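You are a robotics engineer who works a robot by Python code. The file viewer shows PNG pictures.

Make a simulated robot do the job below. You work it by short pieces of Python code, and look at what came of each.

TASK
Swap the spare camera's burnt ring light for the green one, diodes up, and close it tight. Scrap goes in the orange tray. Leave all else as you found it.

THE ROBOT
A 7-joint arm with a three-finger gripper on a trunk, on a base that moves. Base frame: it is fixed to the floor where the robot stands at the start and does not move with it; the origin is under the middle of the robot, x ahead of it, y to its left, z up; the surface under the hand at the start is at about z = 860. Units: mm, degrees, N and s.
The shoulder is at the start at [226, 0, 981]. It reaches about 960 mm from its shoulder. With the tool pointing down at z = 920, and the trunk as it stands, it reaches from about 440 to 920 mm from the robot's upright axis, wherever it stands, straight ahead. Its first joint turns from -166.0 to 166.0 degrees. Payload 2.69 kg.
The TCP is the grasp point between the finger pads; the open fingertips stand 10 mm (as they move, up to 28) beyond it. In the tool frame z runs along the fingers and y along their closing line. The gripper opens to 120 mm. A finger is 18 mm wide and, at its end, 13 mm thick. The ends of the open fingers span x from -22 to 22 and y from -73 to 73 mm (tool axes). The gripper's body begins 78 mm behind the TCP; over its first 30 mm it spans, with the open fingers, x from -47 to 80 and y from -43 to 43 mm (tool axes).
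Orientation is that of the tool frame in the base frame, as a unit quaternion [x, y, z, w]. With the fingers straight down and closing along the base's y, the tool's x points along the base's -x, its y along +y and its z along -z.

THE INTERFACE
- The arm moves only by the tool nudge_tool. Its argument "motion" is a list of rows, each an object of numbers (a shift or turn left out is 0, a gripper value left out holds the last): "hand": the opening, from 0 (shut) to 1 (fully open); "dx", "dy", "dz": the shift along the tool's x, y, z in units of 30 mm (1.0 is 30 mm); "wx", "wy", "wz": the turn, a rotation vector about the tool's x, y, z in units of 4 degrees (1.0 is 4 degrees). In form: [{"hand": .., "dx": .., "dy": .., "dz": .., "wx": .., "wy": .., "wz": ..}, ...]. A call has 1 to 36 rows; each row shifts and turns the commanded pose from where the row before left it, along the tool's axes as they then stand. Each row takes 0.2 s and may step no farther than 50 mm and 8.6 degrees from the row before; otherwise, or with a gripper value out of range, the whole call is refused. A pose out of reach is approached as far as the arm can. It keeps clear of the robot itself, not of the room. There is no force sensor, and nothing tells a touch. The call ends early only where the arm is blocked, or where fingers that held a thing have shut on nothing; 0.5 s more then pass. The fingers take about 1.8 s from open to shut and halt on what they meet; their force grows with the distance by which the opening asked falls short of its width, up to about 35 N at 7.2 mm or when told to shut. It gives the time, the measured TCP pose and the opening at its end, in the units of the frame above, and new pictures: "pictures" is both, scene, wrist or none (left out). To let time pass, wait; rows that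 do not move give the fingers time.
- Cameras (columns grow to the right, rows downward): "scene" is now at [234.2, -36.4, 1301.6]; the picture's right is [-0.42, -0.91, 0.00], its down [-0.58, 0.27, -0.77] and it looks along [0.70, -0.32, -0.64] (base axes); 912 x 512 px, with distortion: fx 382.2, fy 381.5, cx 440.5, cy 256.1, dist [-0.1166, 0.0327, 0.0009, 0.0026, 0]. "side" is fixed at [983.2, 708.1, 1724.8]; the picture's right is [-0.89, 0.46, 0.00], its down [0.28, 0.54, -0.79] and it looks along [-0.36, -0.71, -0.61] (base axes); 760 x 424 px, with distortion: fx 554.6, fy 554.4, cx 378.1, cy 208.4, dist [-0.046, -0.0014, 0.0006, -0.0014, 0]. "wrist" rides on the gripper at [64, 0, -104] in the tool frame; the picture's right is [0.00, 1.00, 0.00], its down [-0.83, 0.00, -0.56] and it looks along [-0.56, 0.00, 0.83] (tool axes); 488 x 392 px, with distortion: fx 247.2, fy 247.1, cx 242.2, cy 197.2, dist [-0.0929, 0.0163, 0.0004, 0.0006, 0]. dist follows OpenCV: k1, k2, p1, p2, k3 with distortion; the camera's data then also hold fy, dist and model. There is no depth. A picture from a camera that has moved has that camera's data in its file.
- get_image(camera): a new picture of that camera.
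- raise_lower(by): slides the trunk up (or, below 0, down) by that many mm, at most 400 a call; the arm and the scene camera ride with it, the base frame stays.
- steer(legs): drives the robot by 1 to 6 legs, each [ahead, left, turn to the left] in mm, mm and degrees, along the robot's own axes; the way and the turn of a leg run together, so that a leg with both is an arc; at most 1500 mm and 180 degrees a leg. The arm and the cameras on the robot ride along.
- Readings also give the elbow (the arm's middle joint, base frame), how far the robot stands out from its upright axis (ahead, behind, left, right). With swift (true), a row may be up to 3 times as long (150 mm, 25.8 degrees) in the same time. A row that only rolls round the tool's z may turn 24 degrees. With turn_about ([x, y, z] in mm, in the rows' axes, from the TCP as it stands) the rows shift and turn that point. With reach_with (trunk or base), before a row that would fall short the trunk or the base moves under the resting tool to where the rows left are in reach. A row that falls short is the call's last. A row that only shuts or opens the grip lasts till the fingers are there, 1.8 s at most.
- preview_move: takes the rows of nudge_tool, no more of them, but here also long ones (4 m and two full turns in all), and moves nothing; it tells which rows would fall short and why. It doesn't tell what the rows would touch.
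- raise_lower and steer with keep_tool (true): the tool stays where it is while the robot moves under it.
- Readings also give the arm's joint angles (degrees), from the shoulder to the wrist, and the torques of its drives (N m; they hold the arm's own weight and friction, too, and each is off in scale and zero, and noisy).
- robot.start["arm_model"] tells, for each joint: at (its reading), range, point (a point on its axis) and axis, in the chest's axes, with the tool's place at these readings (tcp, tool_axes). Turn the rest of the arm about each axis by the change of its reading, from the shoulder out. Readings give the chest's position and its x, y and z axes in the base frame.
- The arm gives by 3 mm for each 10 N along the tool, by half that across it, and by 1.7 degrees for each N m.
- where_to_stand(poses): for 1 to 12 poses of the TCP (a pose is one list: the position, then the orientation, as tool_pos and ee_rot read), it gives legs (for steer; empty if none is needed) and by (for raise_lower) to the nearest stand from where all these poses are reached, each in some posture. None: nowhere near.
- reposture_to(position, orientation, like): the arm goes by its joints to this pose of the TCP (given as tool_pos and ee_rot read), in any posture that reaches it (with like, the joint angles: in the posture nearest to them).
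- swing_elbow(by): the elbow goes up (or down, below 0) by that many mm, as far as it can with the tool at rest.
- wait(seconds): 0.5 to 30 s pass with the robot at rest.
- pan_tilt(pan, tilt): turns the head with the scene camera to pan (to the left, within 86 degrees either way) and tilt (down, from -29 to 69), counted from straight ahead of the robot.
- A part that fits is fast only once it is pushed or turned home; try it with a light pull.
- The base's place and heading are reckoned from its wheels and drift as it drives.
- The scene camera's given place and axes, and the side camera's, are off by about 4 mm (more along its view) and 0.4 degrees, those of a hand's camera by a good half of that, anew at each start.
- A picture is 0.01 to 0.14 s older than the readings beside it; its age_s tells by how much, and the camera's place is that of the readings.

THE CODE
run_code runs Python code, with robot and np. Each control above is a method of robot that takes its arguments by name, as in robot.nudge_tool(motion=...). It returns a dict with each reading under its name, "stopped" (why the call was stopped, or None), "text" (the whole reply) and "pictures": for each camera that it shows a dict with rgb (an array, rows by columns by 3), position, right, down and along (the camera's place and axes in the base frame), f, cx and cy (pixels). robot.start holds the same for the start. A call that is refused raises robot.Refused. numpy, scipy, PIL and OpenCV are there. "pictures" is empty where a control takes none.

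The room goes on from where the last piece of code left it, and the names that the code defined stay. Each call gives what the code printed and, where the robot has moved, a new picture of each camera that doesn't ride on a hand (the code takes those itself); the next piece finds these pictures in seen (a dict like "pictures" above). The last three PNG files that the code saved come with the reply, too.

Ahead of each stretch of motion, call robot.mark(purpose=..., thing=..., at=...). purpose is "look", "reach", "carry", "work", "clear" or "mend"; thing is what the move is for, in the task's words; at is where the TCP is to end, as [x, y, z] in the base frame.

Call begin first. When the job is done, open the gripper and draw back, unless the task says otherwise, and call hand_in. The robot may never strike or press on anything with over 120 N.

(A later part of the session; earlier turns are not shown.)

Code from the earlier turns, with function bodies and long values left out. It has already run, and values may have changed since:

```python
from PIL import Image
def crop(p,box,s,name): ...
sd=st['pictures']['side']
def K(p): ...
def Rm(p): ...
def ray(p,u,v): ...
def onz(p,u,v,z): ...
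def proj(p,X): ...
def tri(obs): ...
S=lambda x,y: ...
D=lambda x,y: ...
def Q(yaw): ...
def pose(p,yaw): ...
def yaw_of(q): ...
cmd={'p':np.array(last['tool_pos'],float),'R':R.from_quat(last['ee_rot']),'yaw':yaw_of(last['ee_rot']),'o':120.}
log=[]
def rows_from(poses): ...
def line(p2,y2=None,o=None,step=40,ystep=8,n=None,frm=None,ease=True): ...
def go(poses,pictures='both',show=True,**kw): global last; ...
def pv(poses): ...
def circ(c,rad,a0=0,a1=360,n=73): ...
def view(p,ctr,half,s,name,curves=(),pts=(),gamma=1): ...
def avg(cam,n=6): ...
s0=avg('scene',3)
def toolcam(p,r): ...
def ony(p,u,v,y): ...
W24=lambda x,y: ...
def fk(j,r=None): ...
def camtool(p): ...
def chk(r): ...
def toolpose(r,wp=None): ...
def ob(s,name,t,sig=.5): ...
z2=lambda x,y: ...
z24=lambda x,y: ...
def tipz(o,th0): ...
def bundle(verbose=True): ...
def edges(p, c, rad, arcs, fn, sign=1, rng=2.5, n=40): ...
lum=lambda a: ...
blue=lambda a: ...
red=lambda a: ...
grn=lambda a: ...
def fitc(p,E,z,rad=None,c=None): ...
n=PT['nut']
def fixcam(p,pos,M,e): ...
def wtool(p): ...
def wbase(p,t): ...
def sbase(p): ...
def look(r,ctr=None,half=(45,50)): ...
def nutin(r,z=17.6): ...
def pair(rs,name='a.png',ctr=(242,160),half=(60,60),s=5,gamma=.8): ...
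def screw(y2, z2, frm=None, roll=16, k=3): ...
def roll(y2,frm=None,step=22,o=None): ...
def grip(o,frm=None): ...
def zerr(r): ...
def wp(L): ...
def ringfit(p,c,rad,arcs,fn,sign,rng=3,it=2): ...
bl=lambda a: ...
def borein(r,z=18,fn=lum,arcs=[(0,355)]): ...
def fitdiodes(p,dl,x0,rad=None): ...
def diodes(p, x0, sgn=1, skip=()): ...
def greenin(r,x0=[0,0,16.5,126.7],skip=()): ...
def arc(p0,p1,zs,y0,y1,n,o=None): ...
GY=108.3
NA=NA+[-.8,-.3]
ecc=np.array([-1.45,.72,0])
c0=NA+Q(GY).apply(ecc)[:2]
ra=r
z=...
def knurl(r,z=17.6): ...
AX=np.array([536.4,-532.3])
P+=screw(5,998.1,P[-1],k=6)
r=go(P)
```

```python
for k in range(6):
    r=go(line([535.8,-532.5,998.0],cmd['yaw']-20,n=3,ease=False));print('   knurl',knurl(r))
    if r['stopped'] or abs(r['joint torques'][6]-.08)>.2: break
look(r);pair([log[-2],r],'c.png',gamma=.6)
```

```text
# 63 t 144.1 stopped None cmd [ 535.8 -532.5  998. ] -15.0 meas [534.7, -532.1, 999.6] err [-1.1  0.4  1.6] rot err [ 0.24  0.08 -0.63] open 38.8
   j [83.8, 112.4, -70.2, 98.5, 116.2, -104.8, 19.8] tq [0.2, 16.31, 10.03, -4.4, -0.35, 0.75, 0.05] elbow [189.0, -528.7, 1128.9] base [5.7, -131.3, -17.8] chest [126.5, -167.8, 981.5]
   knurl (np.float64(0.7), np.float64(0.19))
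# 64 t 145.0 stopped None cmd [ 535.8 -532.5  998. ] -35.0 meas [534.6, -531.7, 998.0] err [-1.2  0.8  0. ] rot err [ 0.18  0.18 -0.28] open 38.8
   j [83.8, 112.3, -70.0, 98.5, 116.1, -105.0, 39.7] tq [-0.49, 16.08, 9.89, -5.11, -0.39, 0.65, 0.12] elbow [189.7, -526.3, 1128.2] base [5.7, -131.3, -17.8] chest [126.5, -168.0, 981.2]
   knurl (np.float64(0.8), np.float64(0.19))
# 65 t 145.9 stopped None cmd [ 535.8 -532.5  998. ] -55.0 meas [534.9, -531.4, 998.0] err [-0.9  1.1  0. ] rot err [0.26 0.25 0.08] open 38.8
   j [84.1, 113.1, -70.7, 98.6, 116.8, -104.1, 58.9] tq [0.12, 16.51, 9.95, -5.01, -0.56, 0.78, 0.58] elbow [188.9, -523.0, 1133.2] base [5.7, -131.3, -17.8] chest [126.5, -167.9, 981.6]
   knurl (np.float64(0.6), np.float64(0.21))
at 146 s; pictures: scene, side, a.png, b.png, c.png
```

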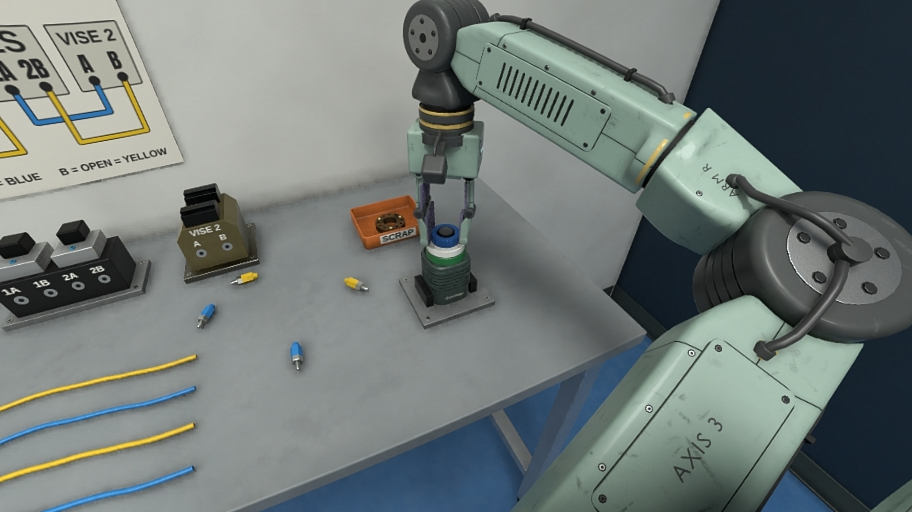

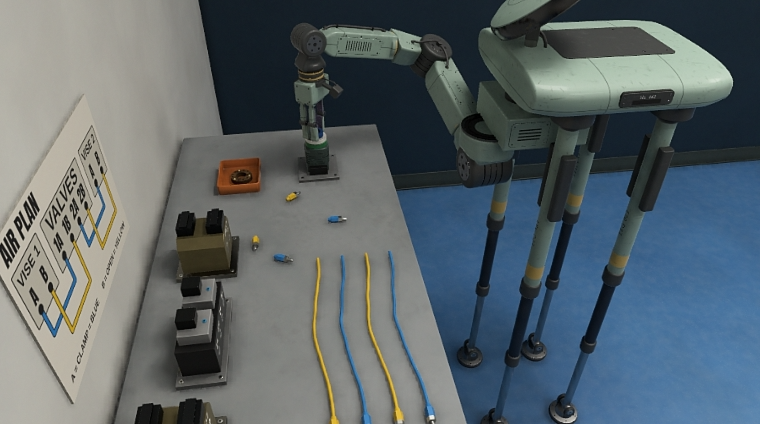

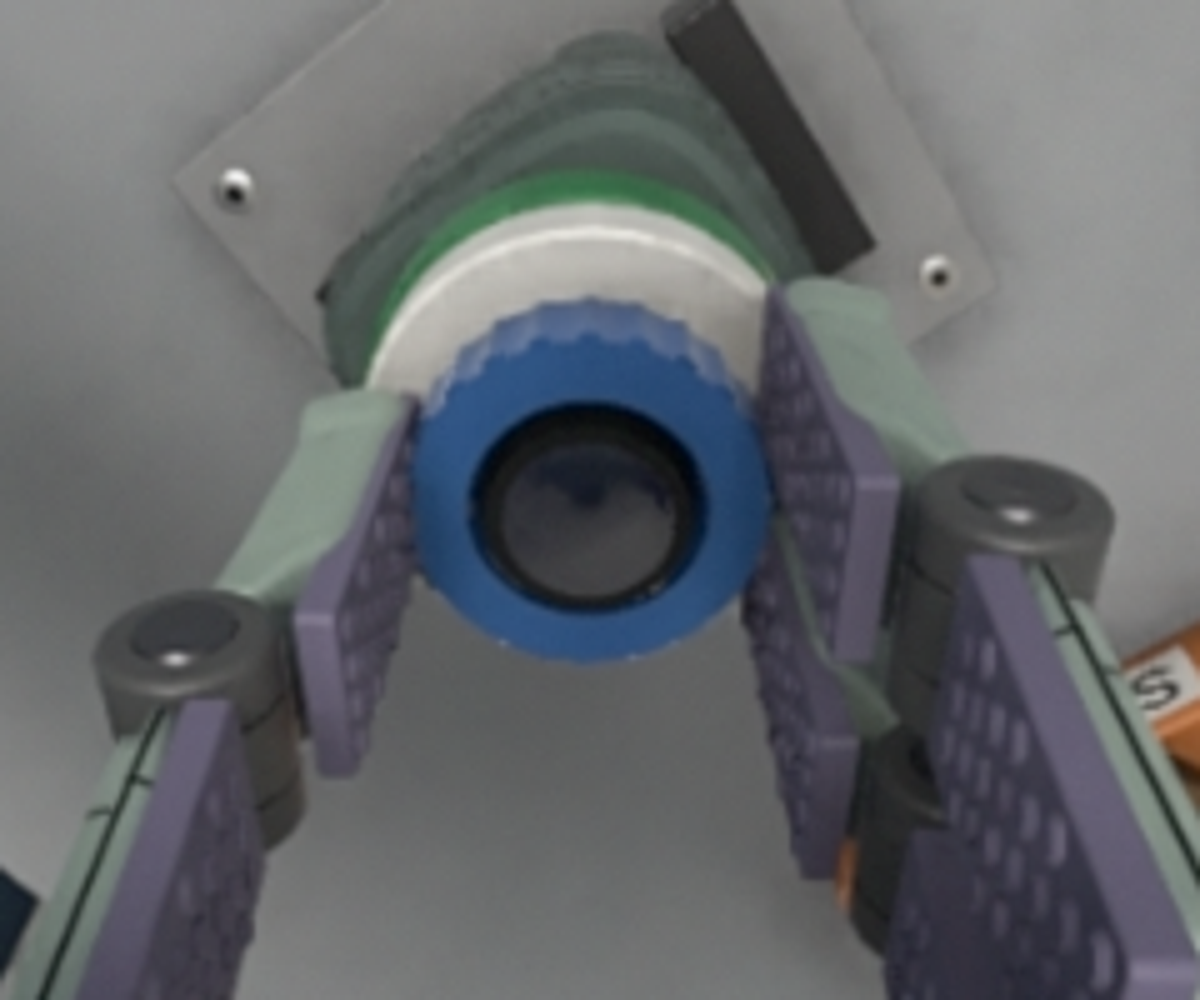

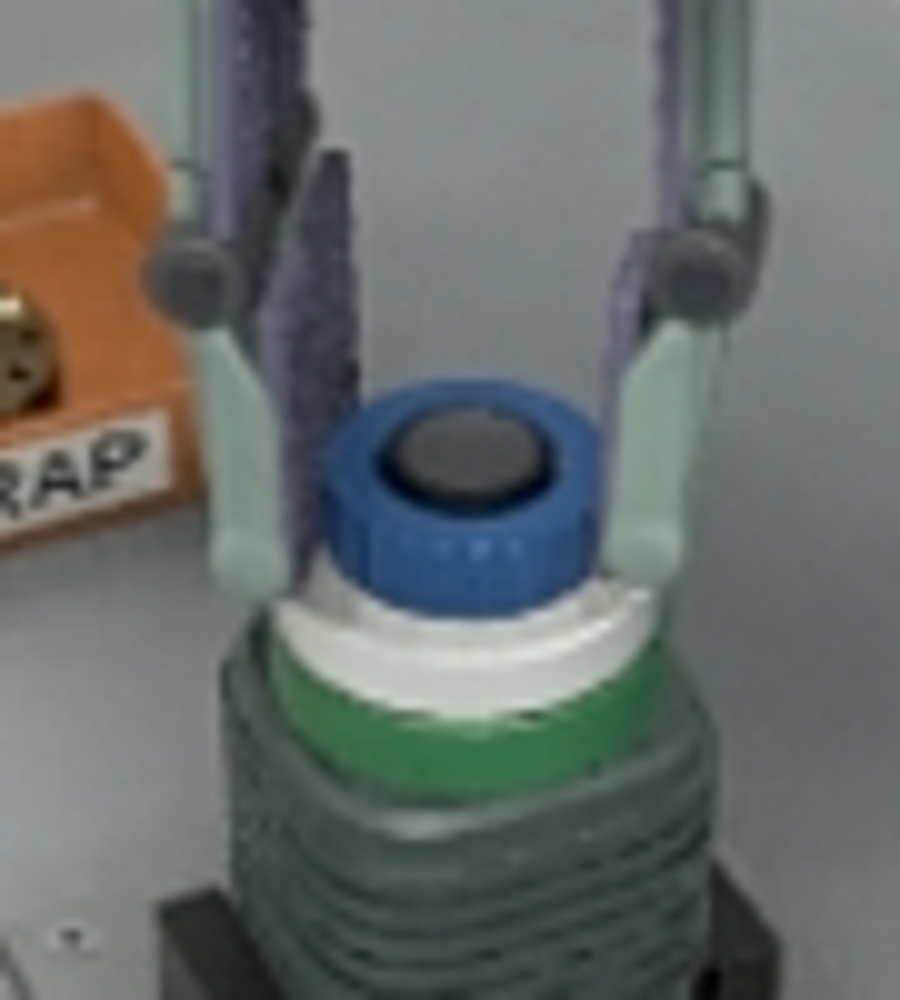

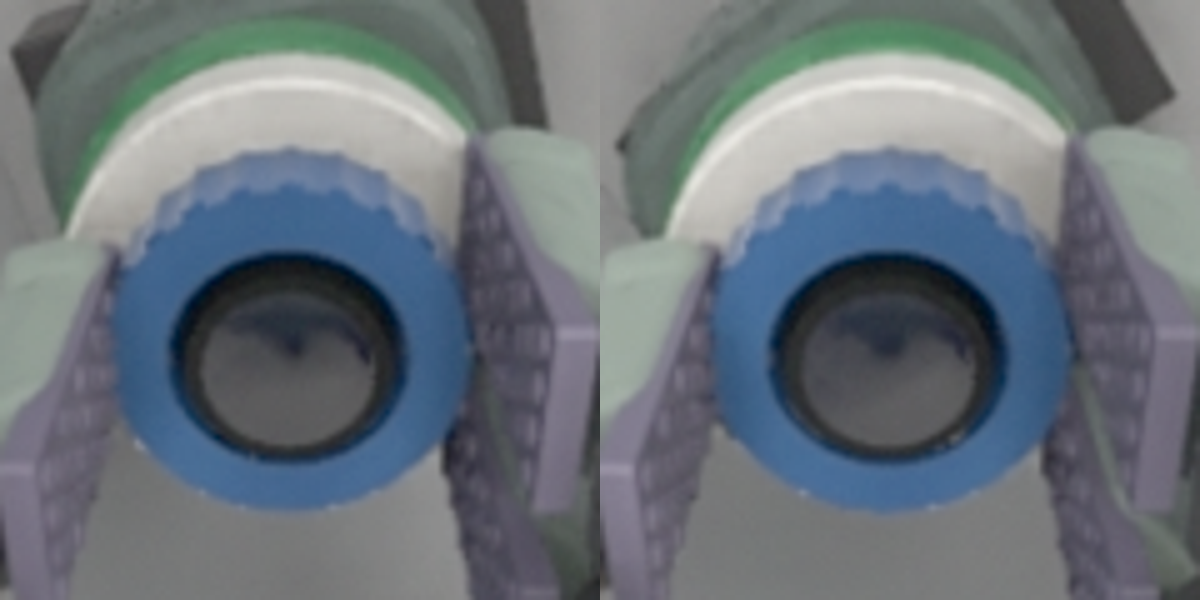

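```python
r=go(line(cmd['p'],cmd['yaw']-4,n=2,ease=False));print('   knurl',knurl(r));chk(r)
pair([log[-2],r],'c.png',gamma=.6)
```

```text
# 66 t 146.5 stopped None cmd [ 535.8 -532.5  998. ] -59.0 meas [535.0, -531.5, 998.0] err [-0.8  1.   0. ] rot err [0.37 0.19 0.49] open 38.8
   j [83.6, 112.0, -70.0, 98.6, 116.0, -105.1, 62.9] tq [-0.5, 15.62, 10.47, -5.17, -0.48, 0.63, 0.77] elbow [191.8, -526.6, 1127.0] base [5.7, -131.4, -17.8] chest [127.8, -168.4, 982.5]
   knurl (np.float64(0.3), np.float64(0.2))
   read [-0.8  1.   0. ] [0.37 0.19 0.49]
   fk [-1.02  0.9   2.49] [0.37 0.2  0.7 ]
   cam [-1.61  0.35  0.52] [0.44 0.28 0.87]
at 147 s; pictures: scene, side, c.png
```

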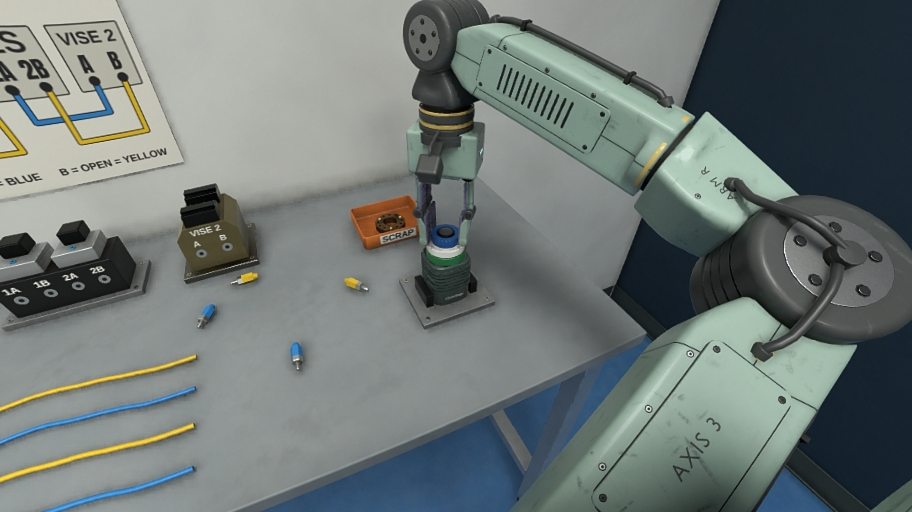

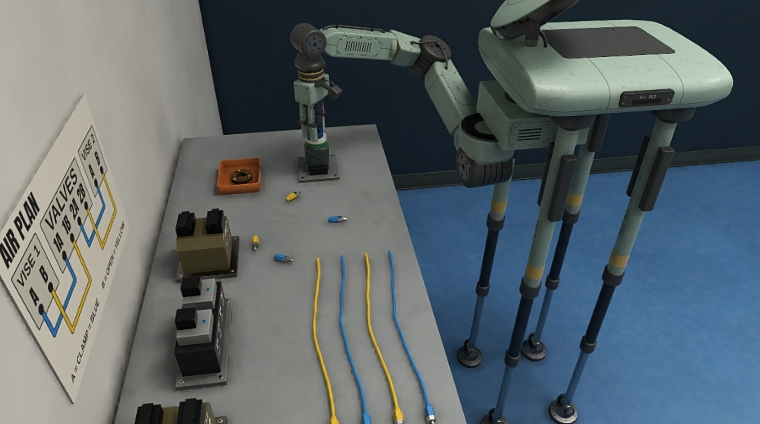

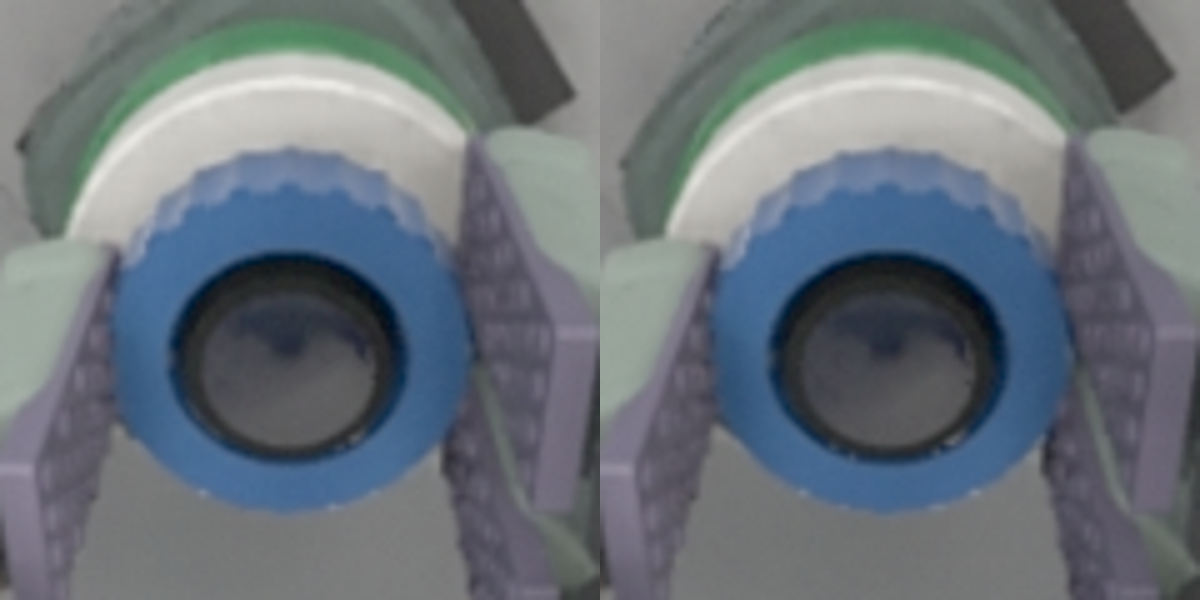

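```python
r=go(line(cmd['p'],cmd['yaw']-5,n=2,ease=False));print('   knurl',knurl(r));chk(r)
pair([log[-2],r],'c.png',gamma=.6)
```

```text
# 67 t 147.2 stopped None cmd [ 535.8 -532.5  998. ] -64.0 meas [535.1, -531.6, 998.0] err [-0.7  0.9  0. ] rot err [0.38 0.17 1.07] open 38.8
   j [83.8, 112.4, -70.3, 98.5, 116.3, -104.7, 67.2] tq [1.49, 16.17, 9.73, -5.79, -0.71, 0.32, 0.95] elbow [189.6, -528.3, 1129.6] base [5.7, -131.3, -17.8] chest [127.9, -168.2, 982.4]
   knurl (np.float64(-0.1), np.float64(0.21))
   read [-0.7  0.9  0. ] [0.38 0.17 1.07]
   fk [-0.97  0.41  2.75] [0.37 0.13 1.08]
   cam [0.11 1.1  0.76] [0.47 0.15 1.34]
at 147 s; pictures: scene, side, c.png
```

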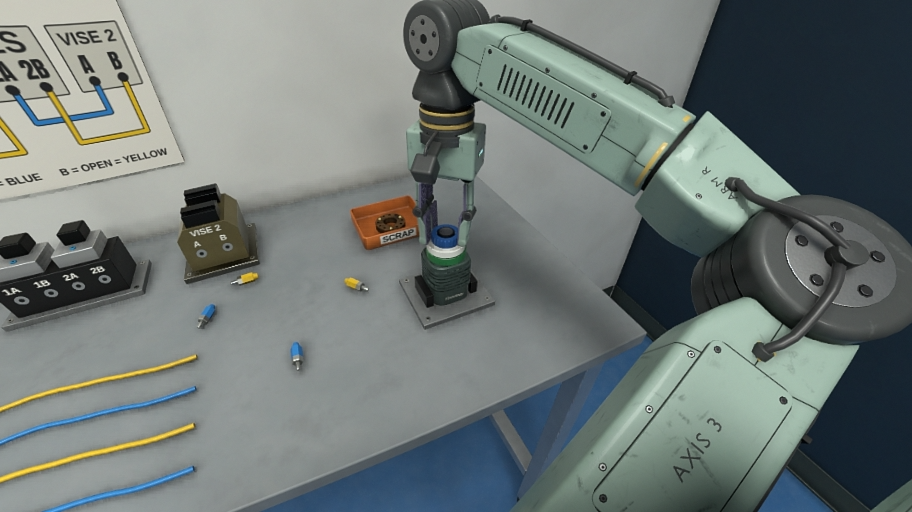

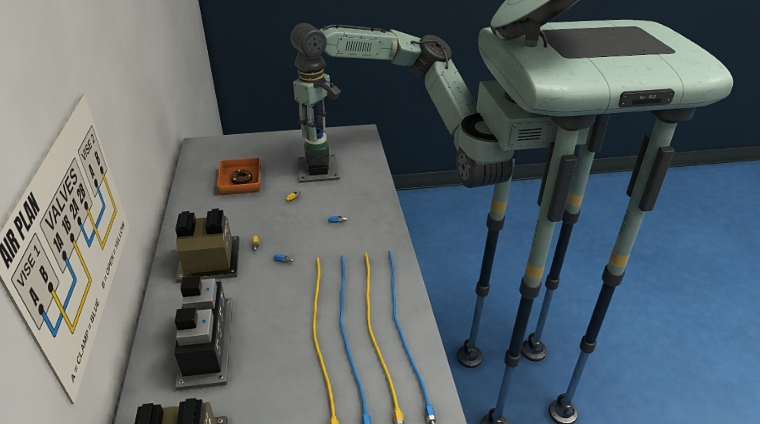

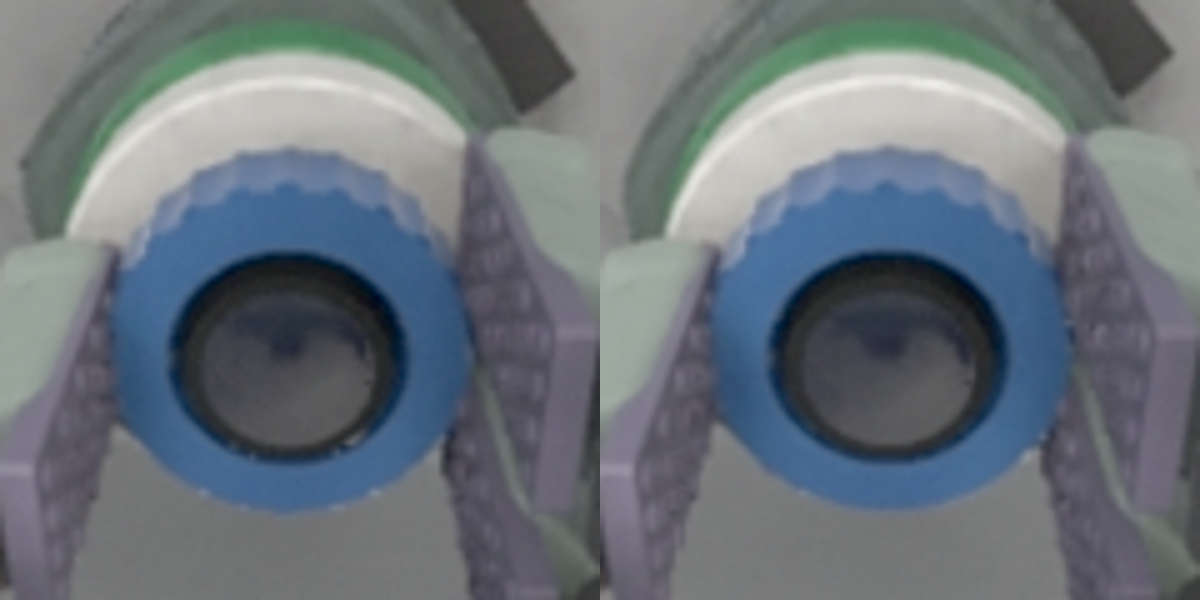

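```python
r=go(line(cmd['p'],cmd['yaw']-7,n=3,ease=False));print('   knurl',knurl(r));chk(r)
pair([log[-2],r],'c.png',gamma=.6)
```

```text
# 68 t 148.1 stopped None cmd [ 535.8 -532.5  998. ] -71.0 meas [534.7, -532.4, 998.9] err [-1.1  0.1  0.9] rot err [ 0.25 -0.04  0.79] open 39.5
   j [83.7, 112.0, -69.9, 98.6, 115.9, -105.0, 74.6] tq [2.32, 16.35, 9.13, -5.36, -0.51, -0.37, 0.96] elbow [190.9, -528.2, 1126.9] base [5.7, -131.3, -17.8] chest [128.1, -168.3, 982.0]
   knurl (np.float64(-3.5), np.float64(0.2))
   read [-1.1  0.1  0.9] [ 0.25 -0.04  0.79]
   fk [-0.64  0.36  2.51] [0.25 0.02 0.91]
   cam [-0.79  0.07  1.7 ] [0.37 0.05 1.1 ]
at 148 s; pictures: scene, side, c.png
```

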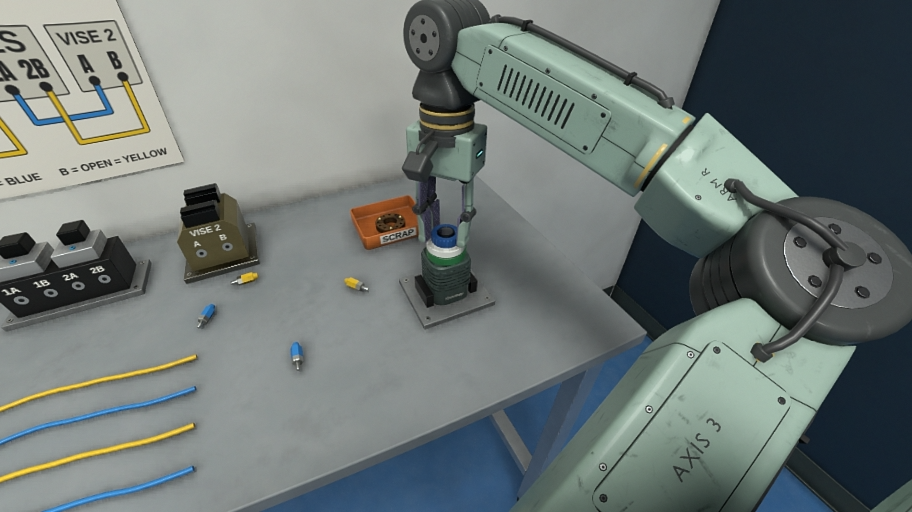

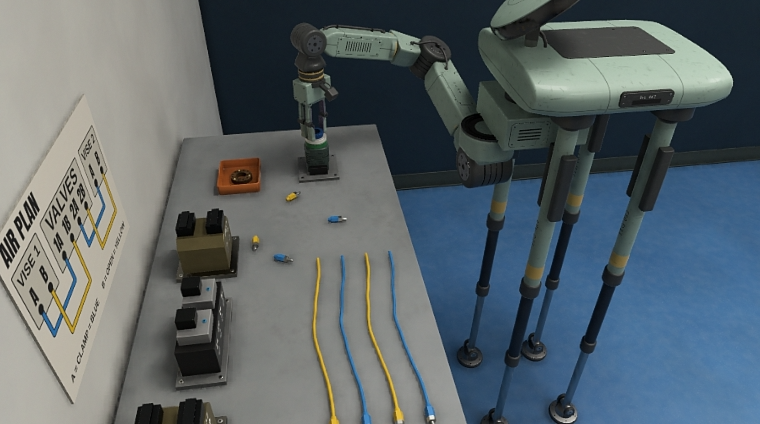

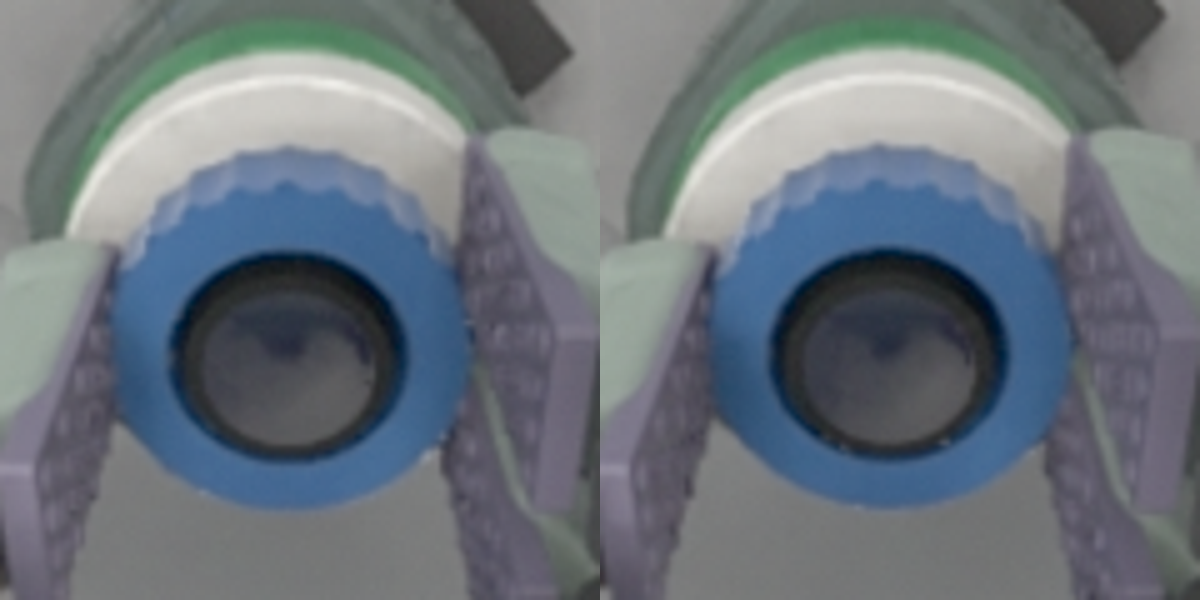

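```python
robot.mark(purpose='clear',thing='spare camera, closed',at=[535,-440,1075])
y=cmd['yaw'];c=cmd['p'][:2].copy()
r=go(grip(62));print(knurl(r))
P=wp([(*c,1006,y,120),(*c,1024,y),(535.5,-526,1046,y),(535,-505,1064,y),(535,-475,1073,y),(535,-450,1075,y),(535,-440,1075,y)])
pv(P);r=go(P)
s9=sbase(avg('scene',4));sd9=avg('side',3)
Image.fromarray(np.hstack([np.array(view(q,n-[0,0,20],30,11,None,gamma=.6).im) for q in(sbase(s0),s9)])).save('a.png')
Image.fromarray(np.hstack([np.array(view(q,(300,265),(170,159),2,None).im) for q in(sd,sd9)])).save('b.png')
view(r['pictures']['wrist'],(244,196),(244,196),2,'c.png')
for p in(sbase(s0),s9):
    b=137
    print(fitc(p,edges(p,n,20.6,[(b+150,b+210)],red,1),982,20.6,n[:2])[0][2],fitc(p,edges(p,n-[0,0,13],20.6,[(b-35,b+35)],red),969,20.6,n[:2])[0][2],fitc(p,edges(p,n-[0,0,23],28,[(b-50,b+50)],blue,-1),959,28,n[:2])[0][2])
```

```text
# 69 t 148.8 stopped None cmd [ 535.8 -532.5  998. ] -71.0 meas [534.4, -531.5, 1001.4] err [-1.4  1.   3.4] rot err [ 0.25 -0.04 -0.61] open 61.6
   j [83.8, 112.3, -70.0, 98.4, 116.1, -104.9, 76.0] tq [-0.1, 16.21, 9.01, -3.26, 0.03, 0.07, 0.16] elbow [192.7, -526.9, 1128.1] base [5.7, -131.4, -17.8] chest [127.8, -168.3, 982.1]
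(np.float64(-5.0), np.float64(0.22))
every row is in reach
# 70 t 150.6 stopped None cmd [ 535. -440. 1075.] -71.0 meas [535.0, -440.4, 1077.7] err [ 0.  -0.4  2.7] rot err [-0.09  0.07 -0.61] open 119.8
   j [77.7, 115.2, -57.5, 100.1, 123.4, -114.0, 90.7] tq [-0.16, 13.79, 8.22, -4.25, 0.15, -0.13, 0.01] elbow [223.1, -516.4, 1147.4] base [5.7, -131.4, -17.8] chest [127.5, -167.9, 979.0]
981.4026197666385 969.4435395635472 958.1199124828316
981.4814909021999 969.3253528765931 958.4154757538562
at 151 s; pictures: scene, side, a.png, b.png, c.png
```

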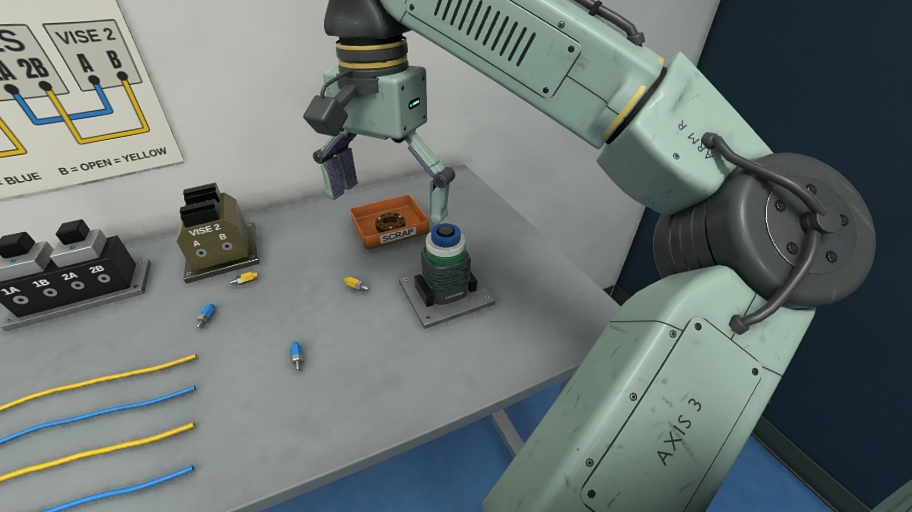

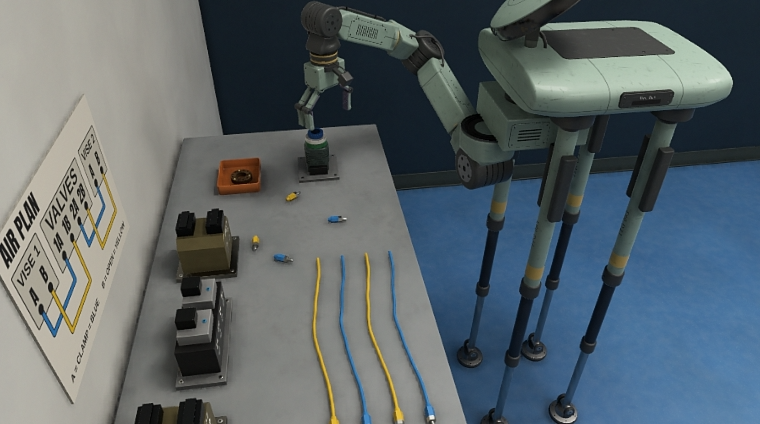

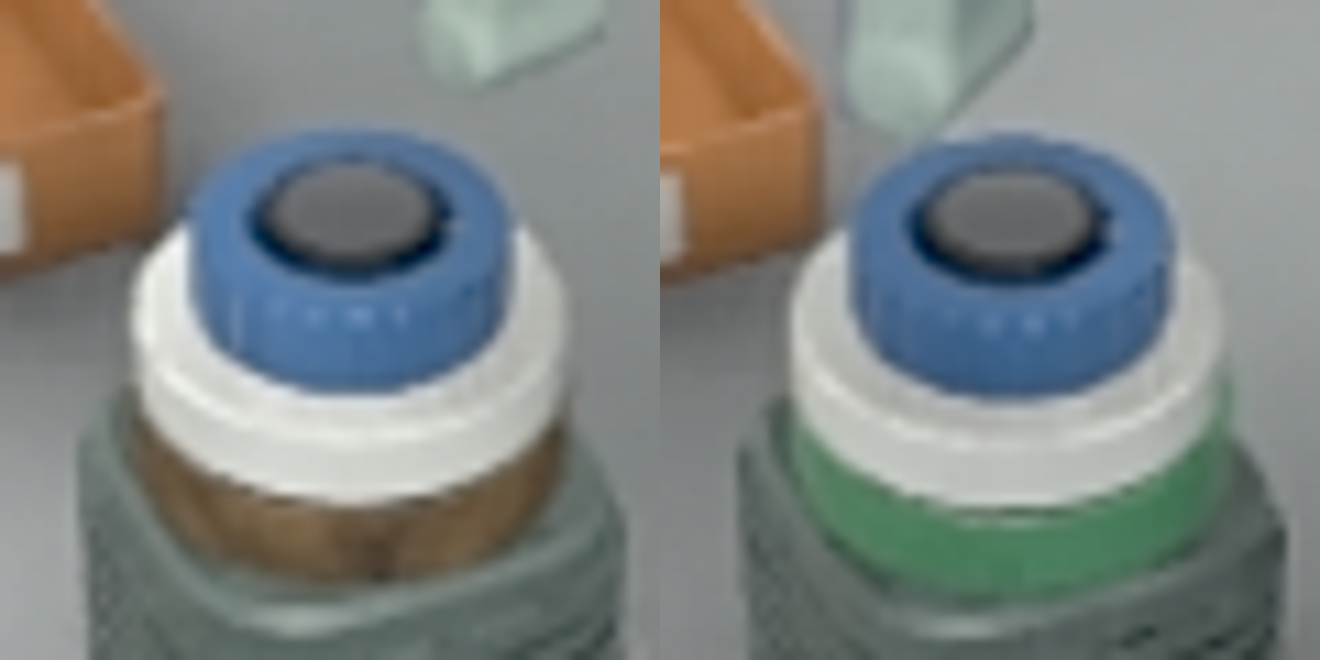

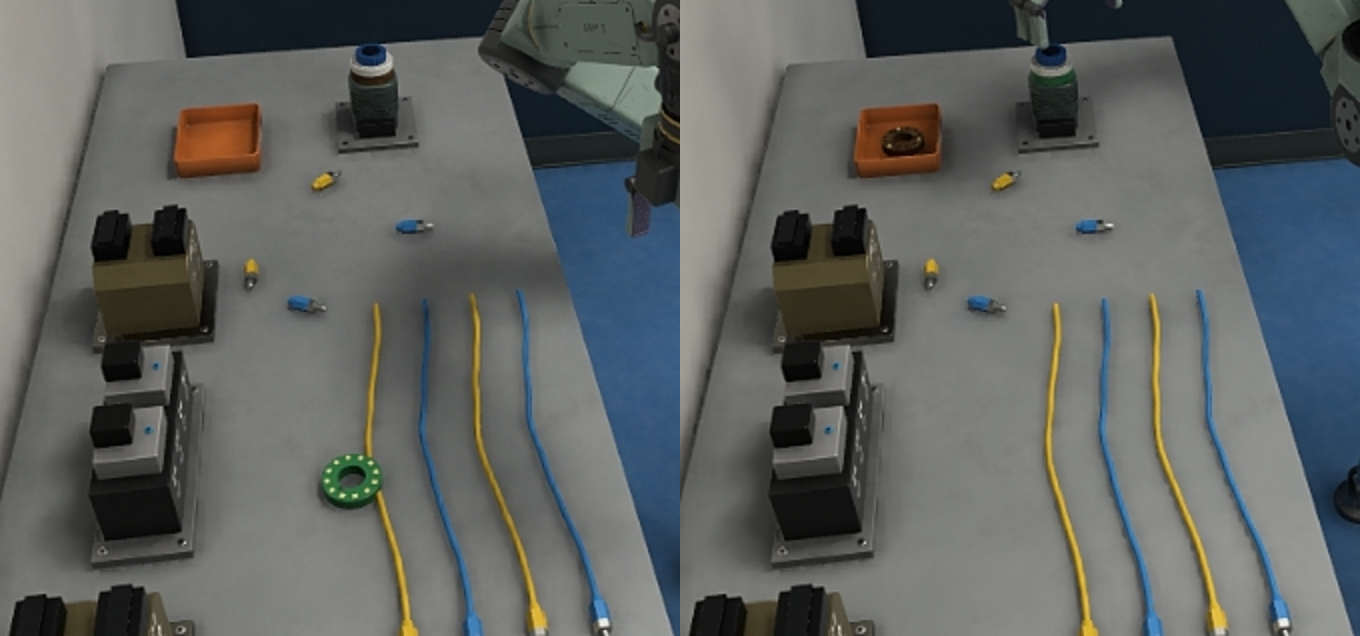

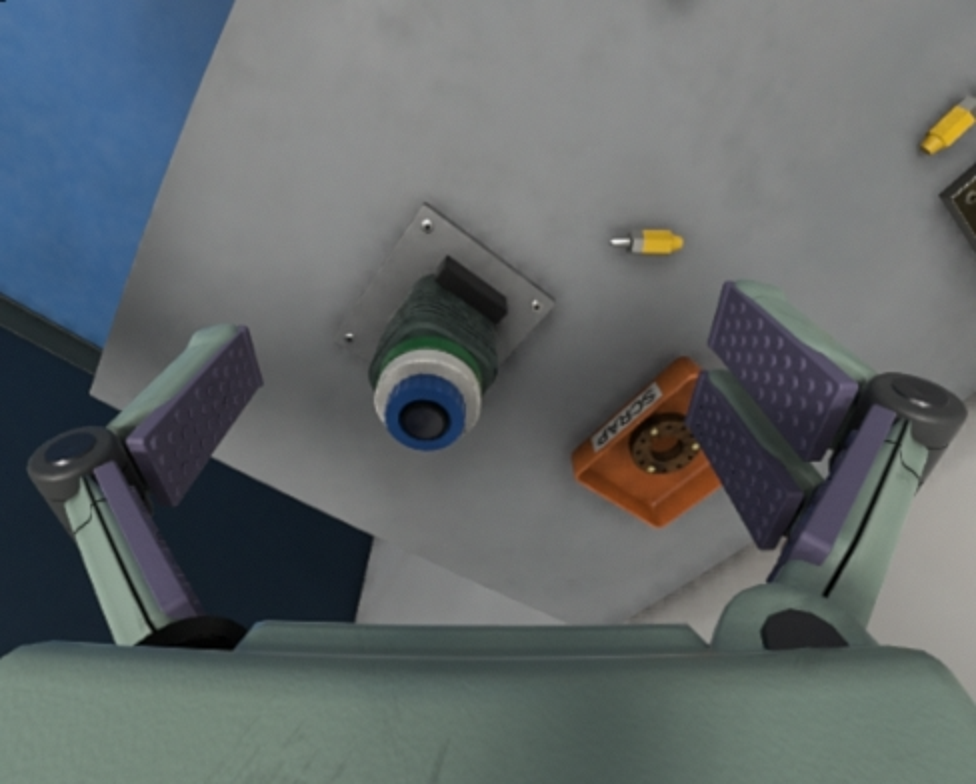

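Request:
hand_in()

```text
Handed in.
```

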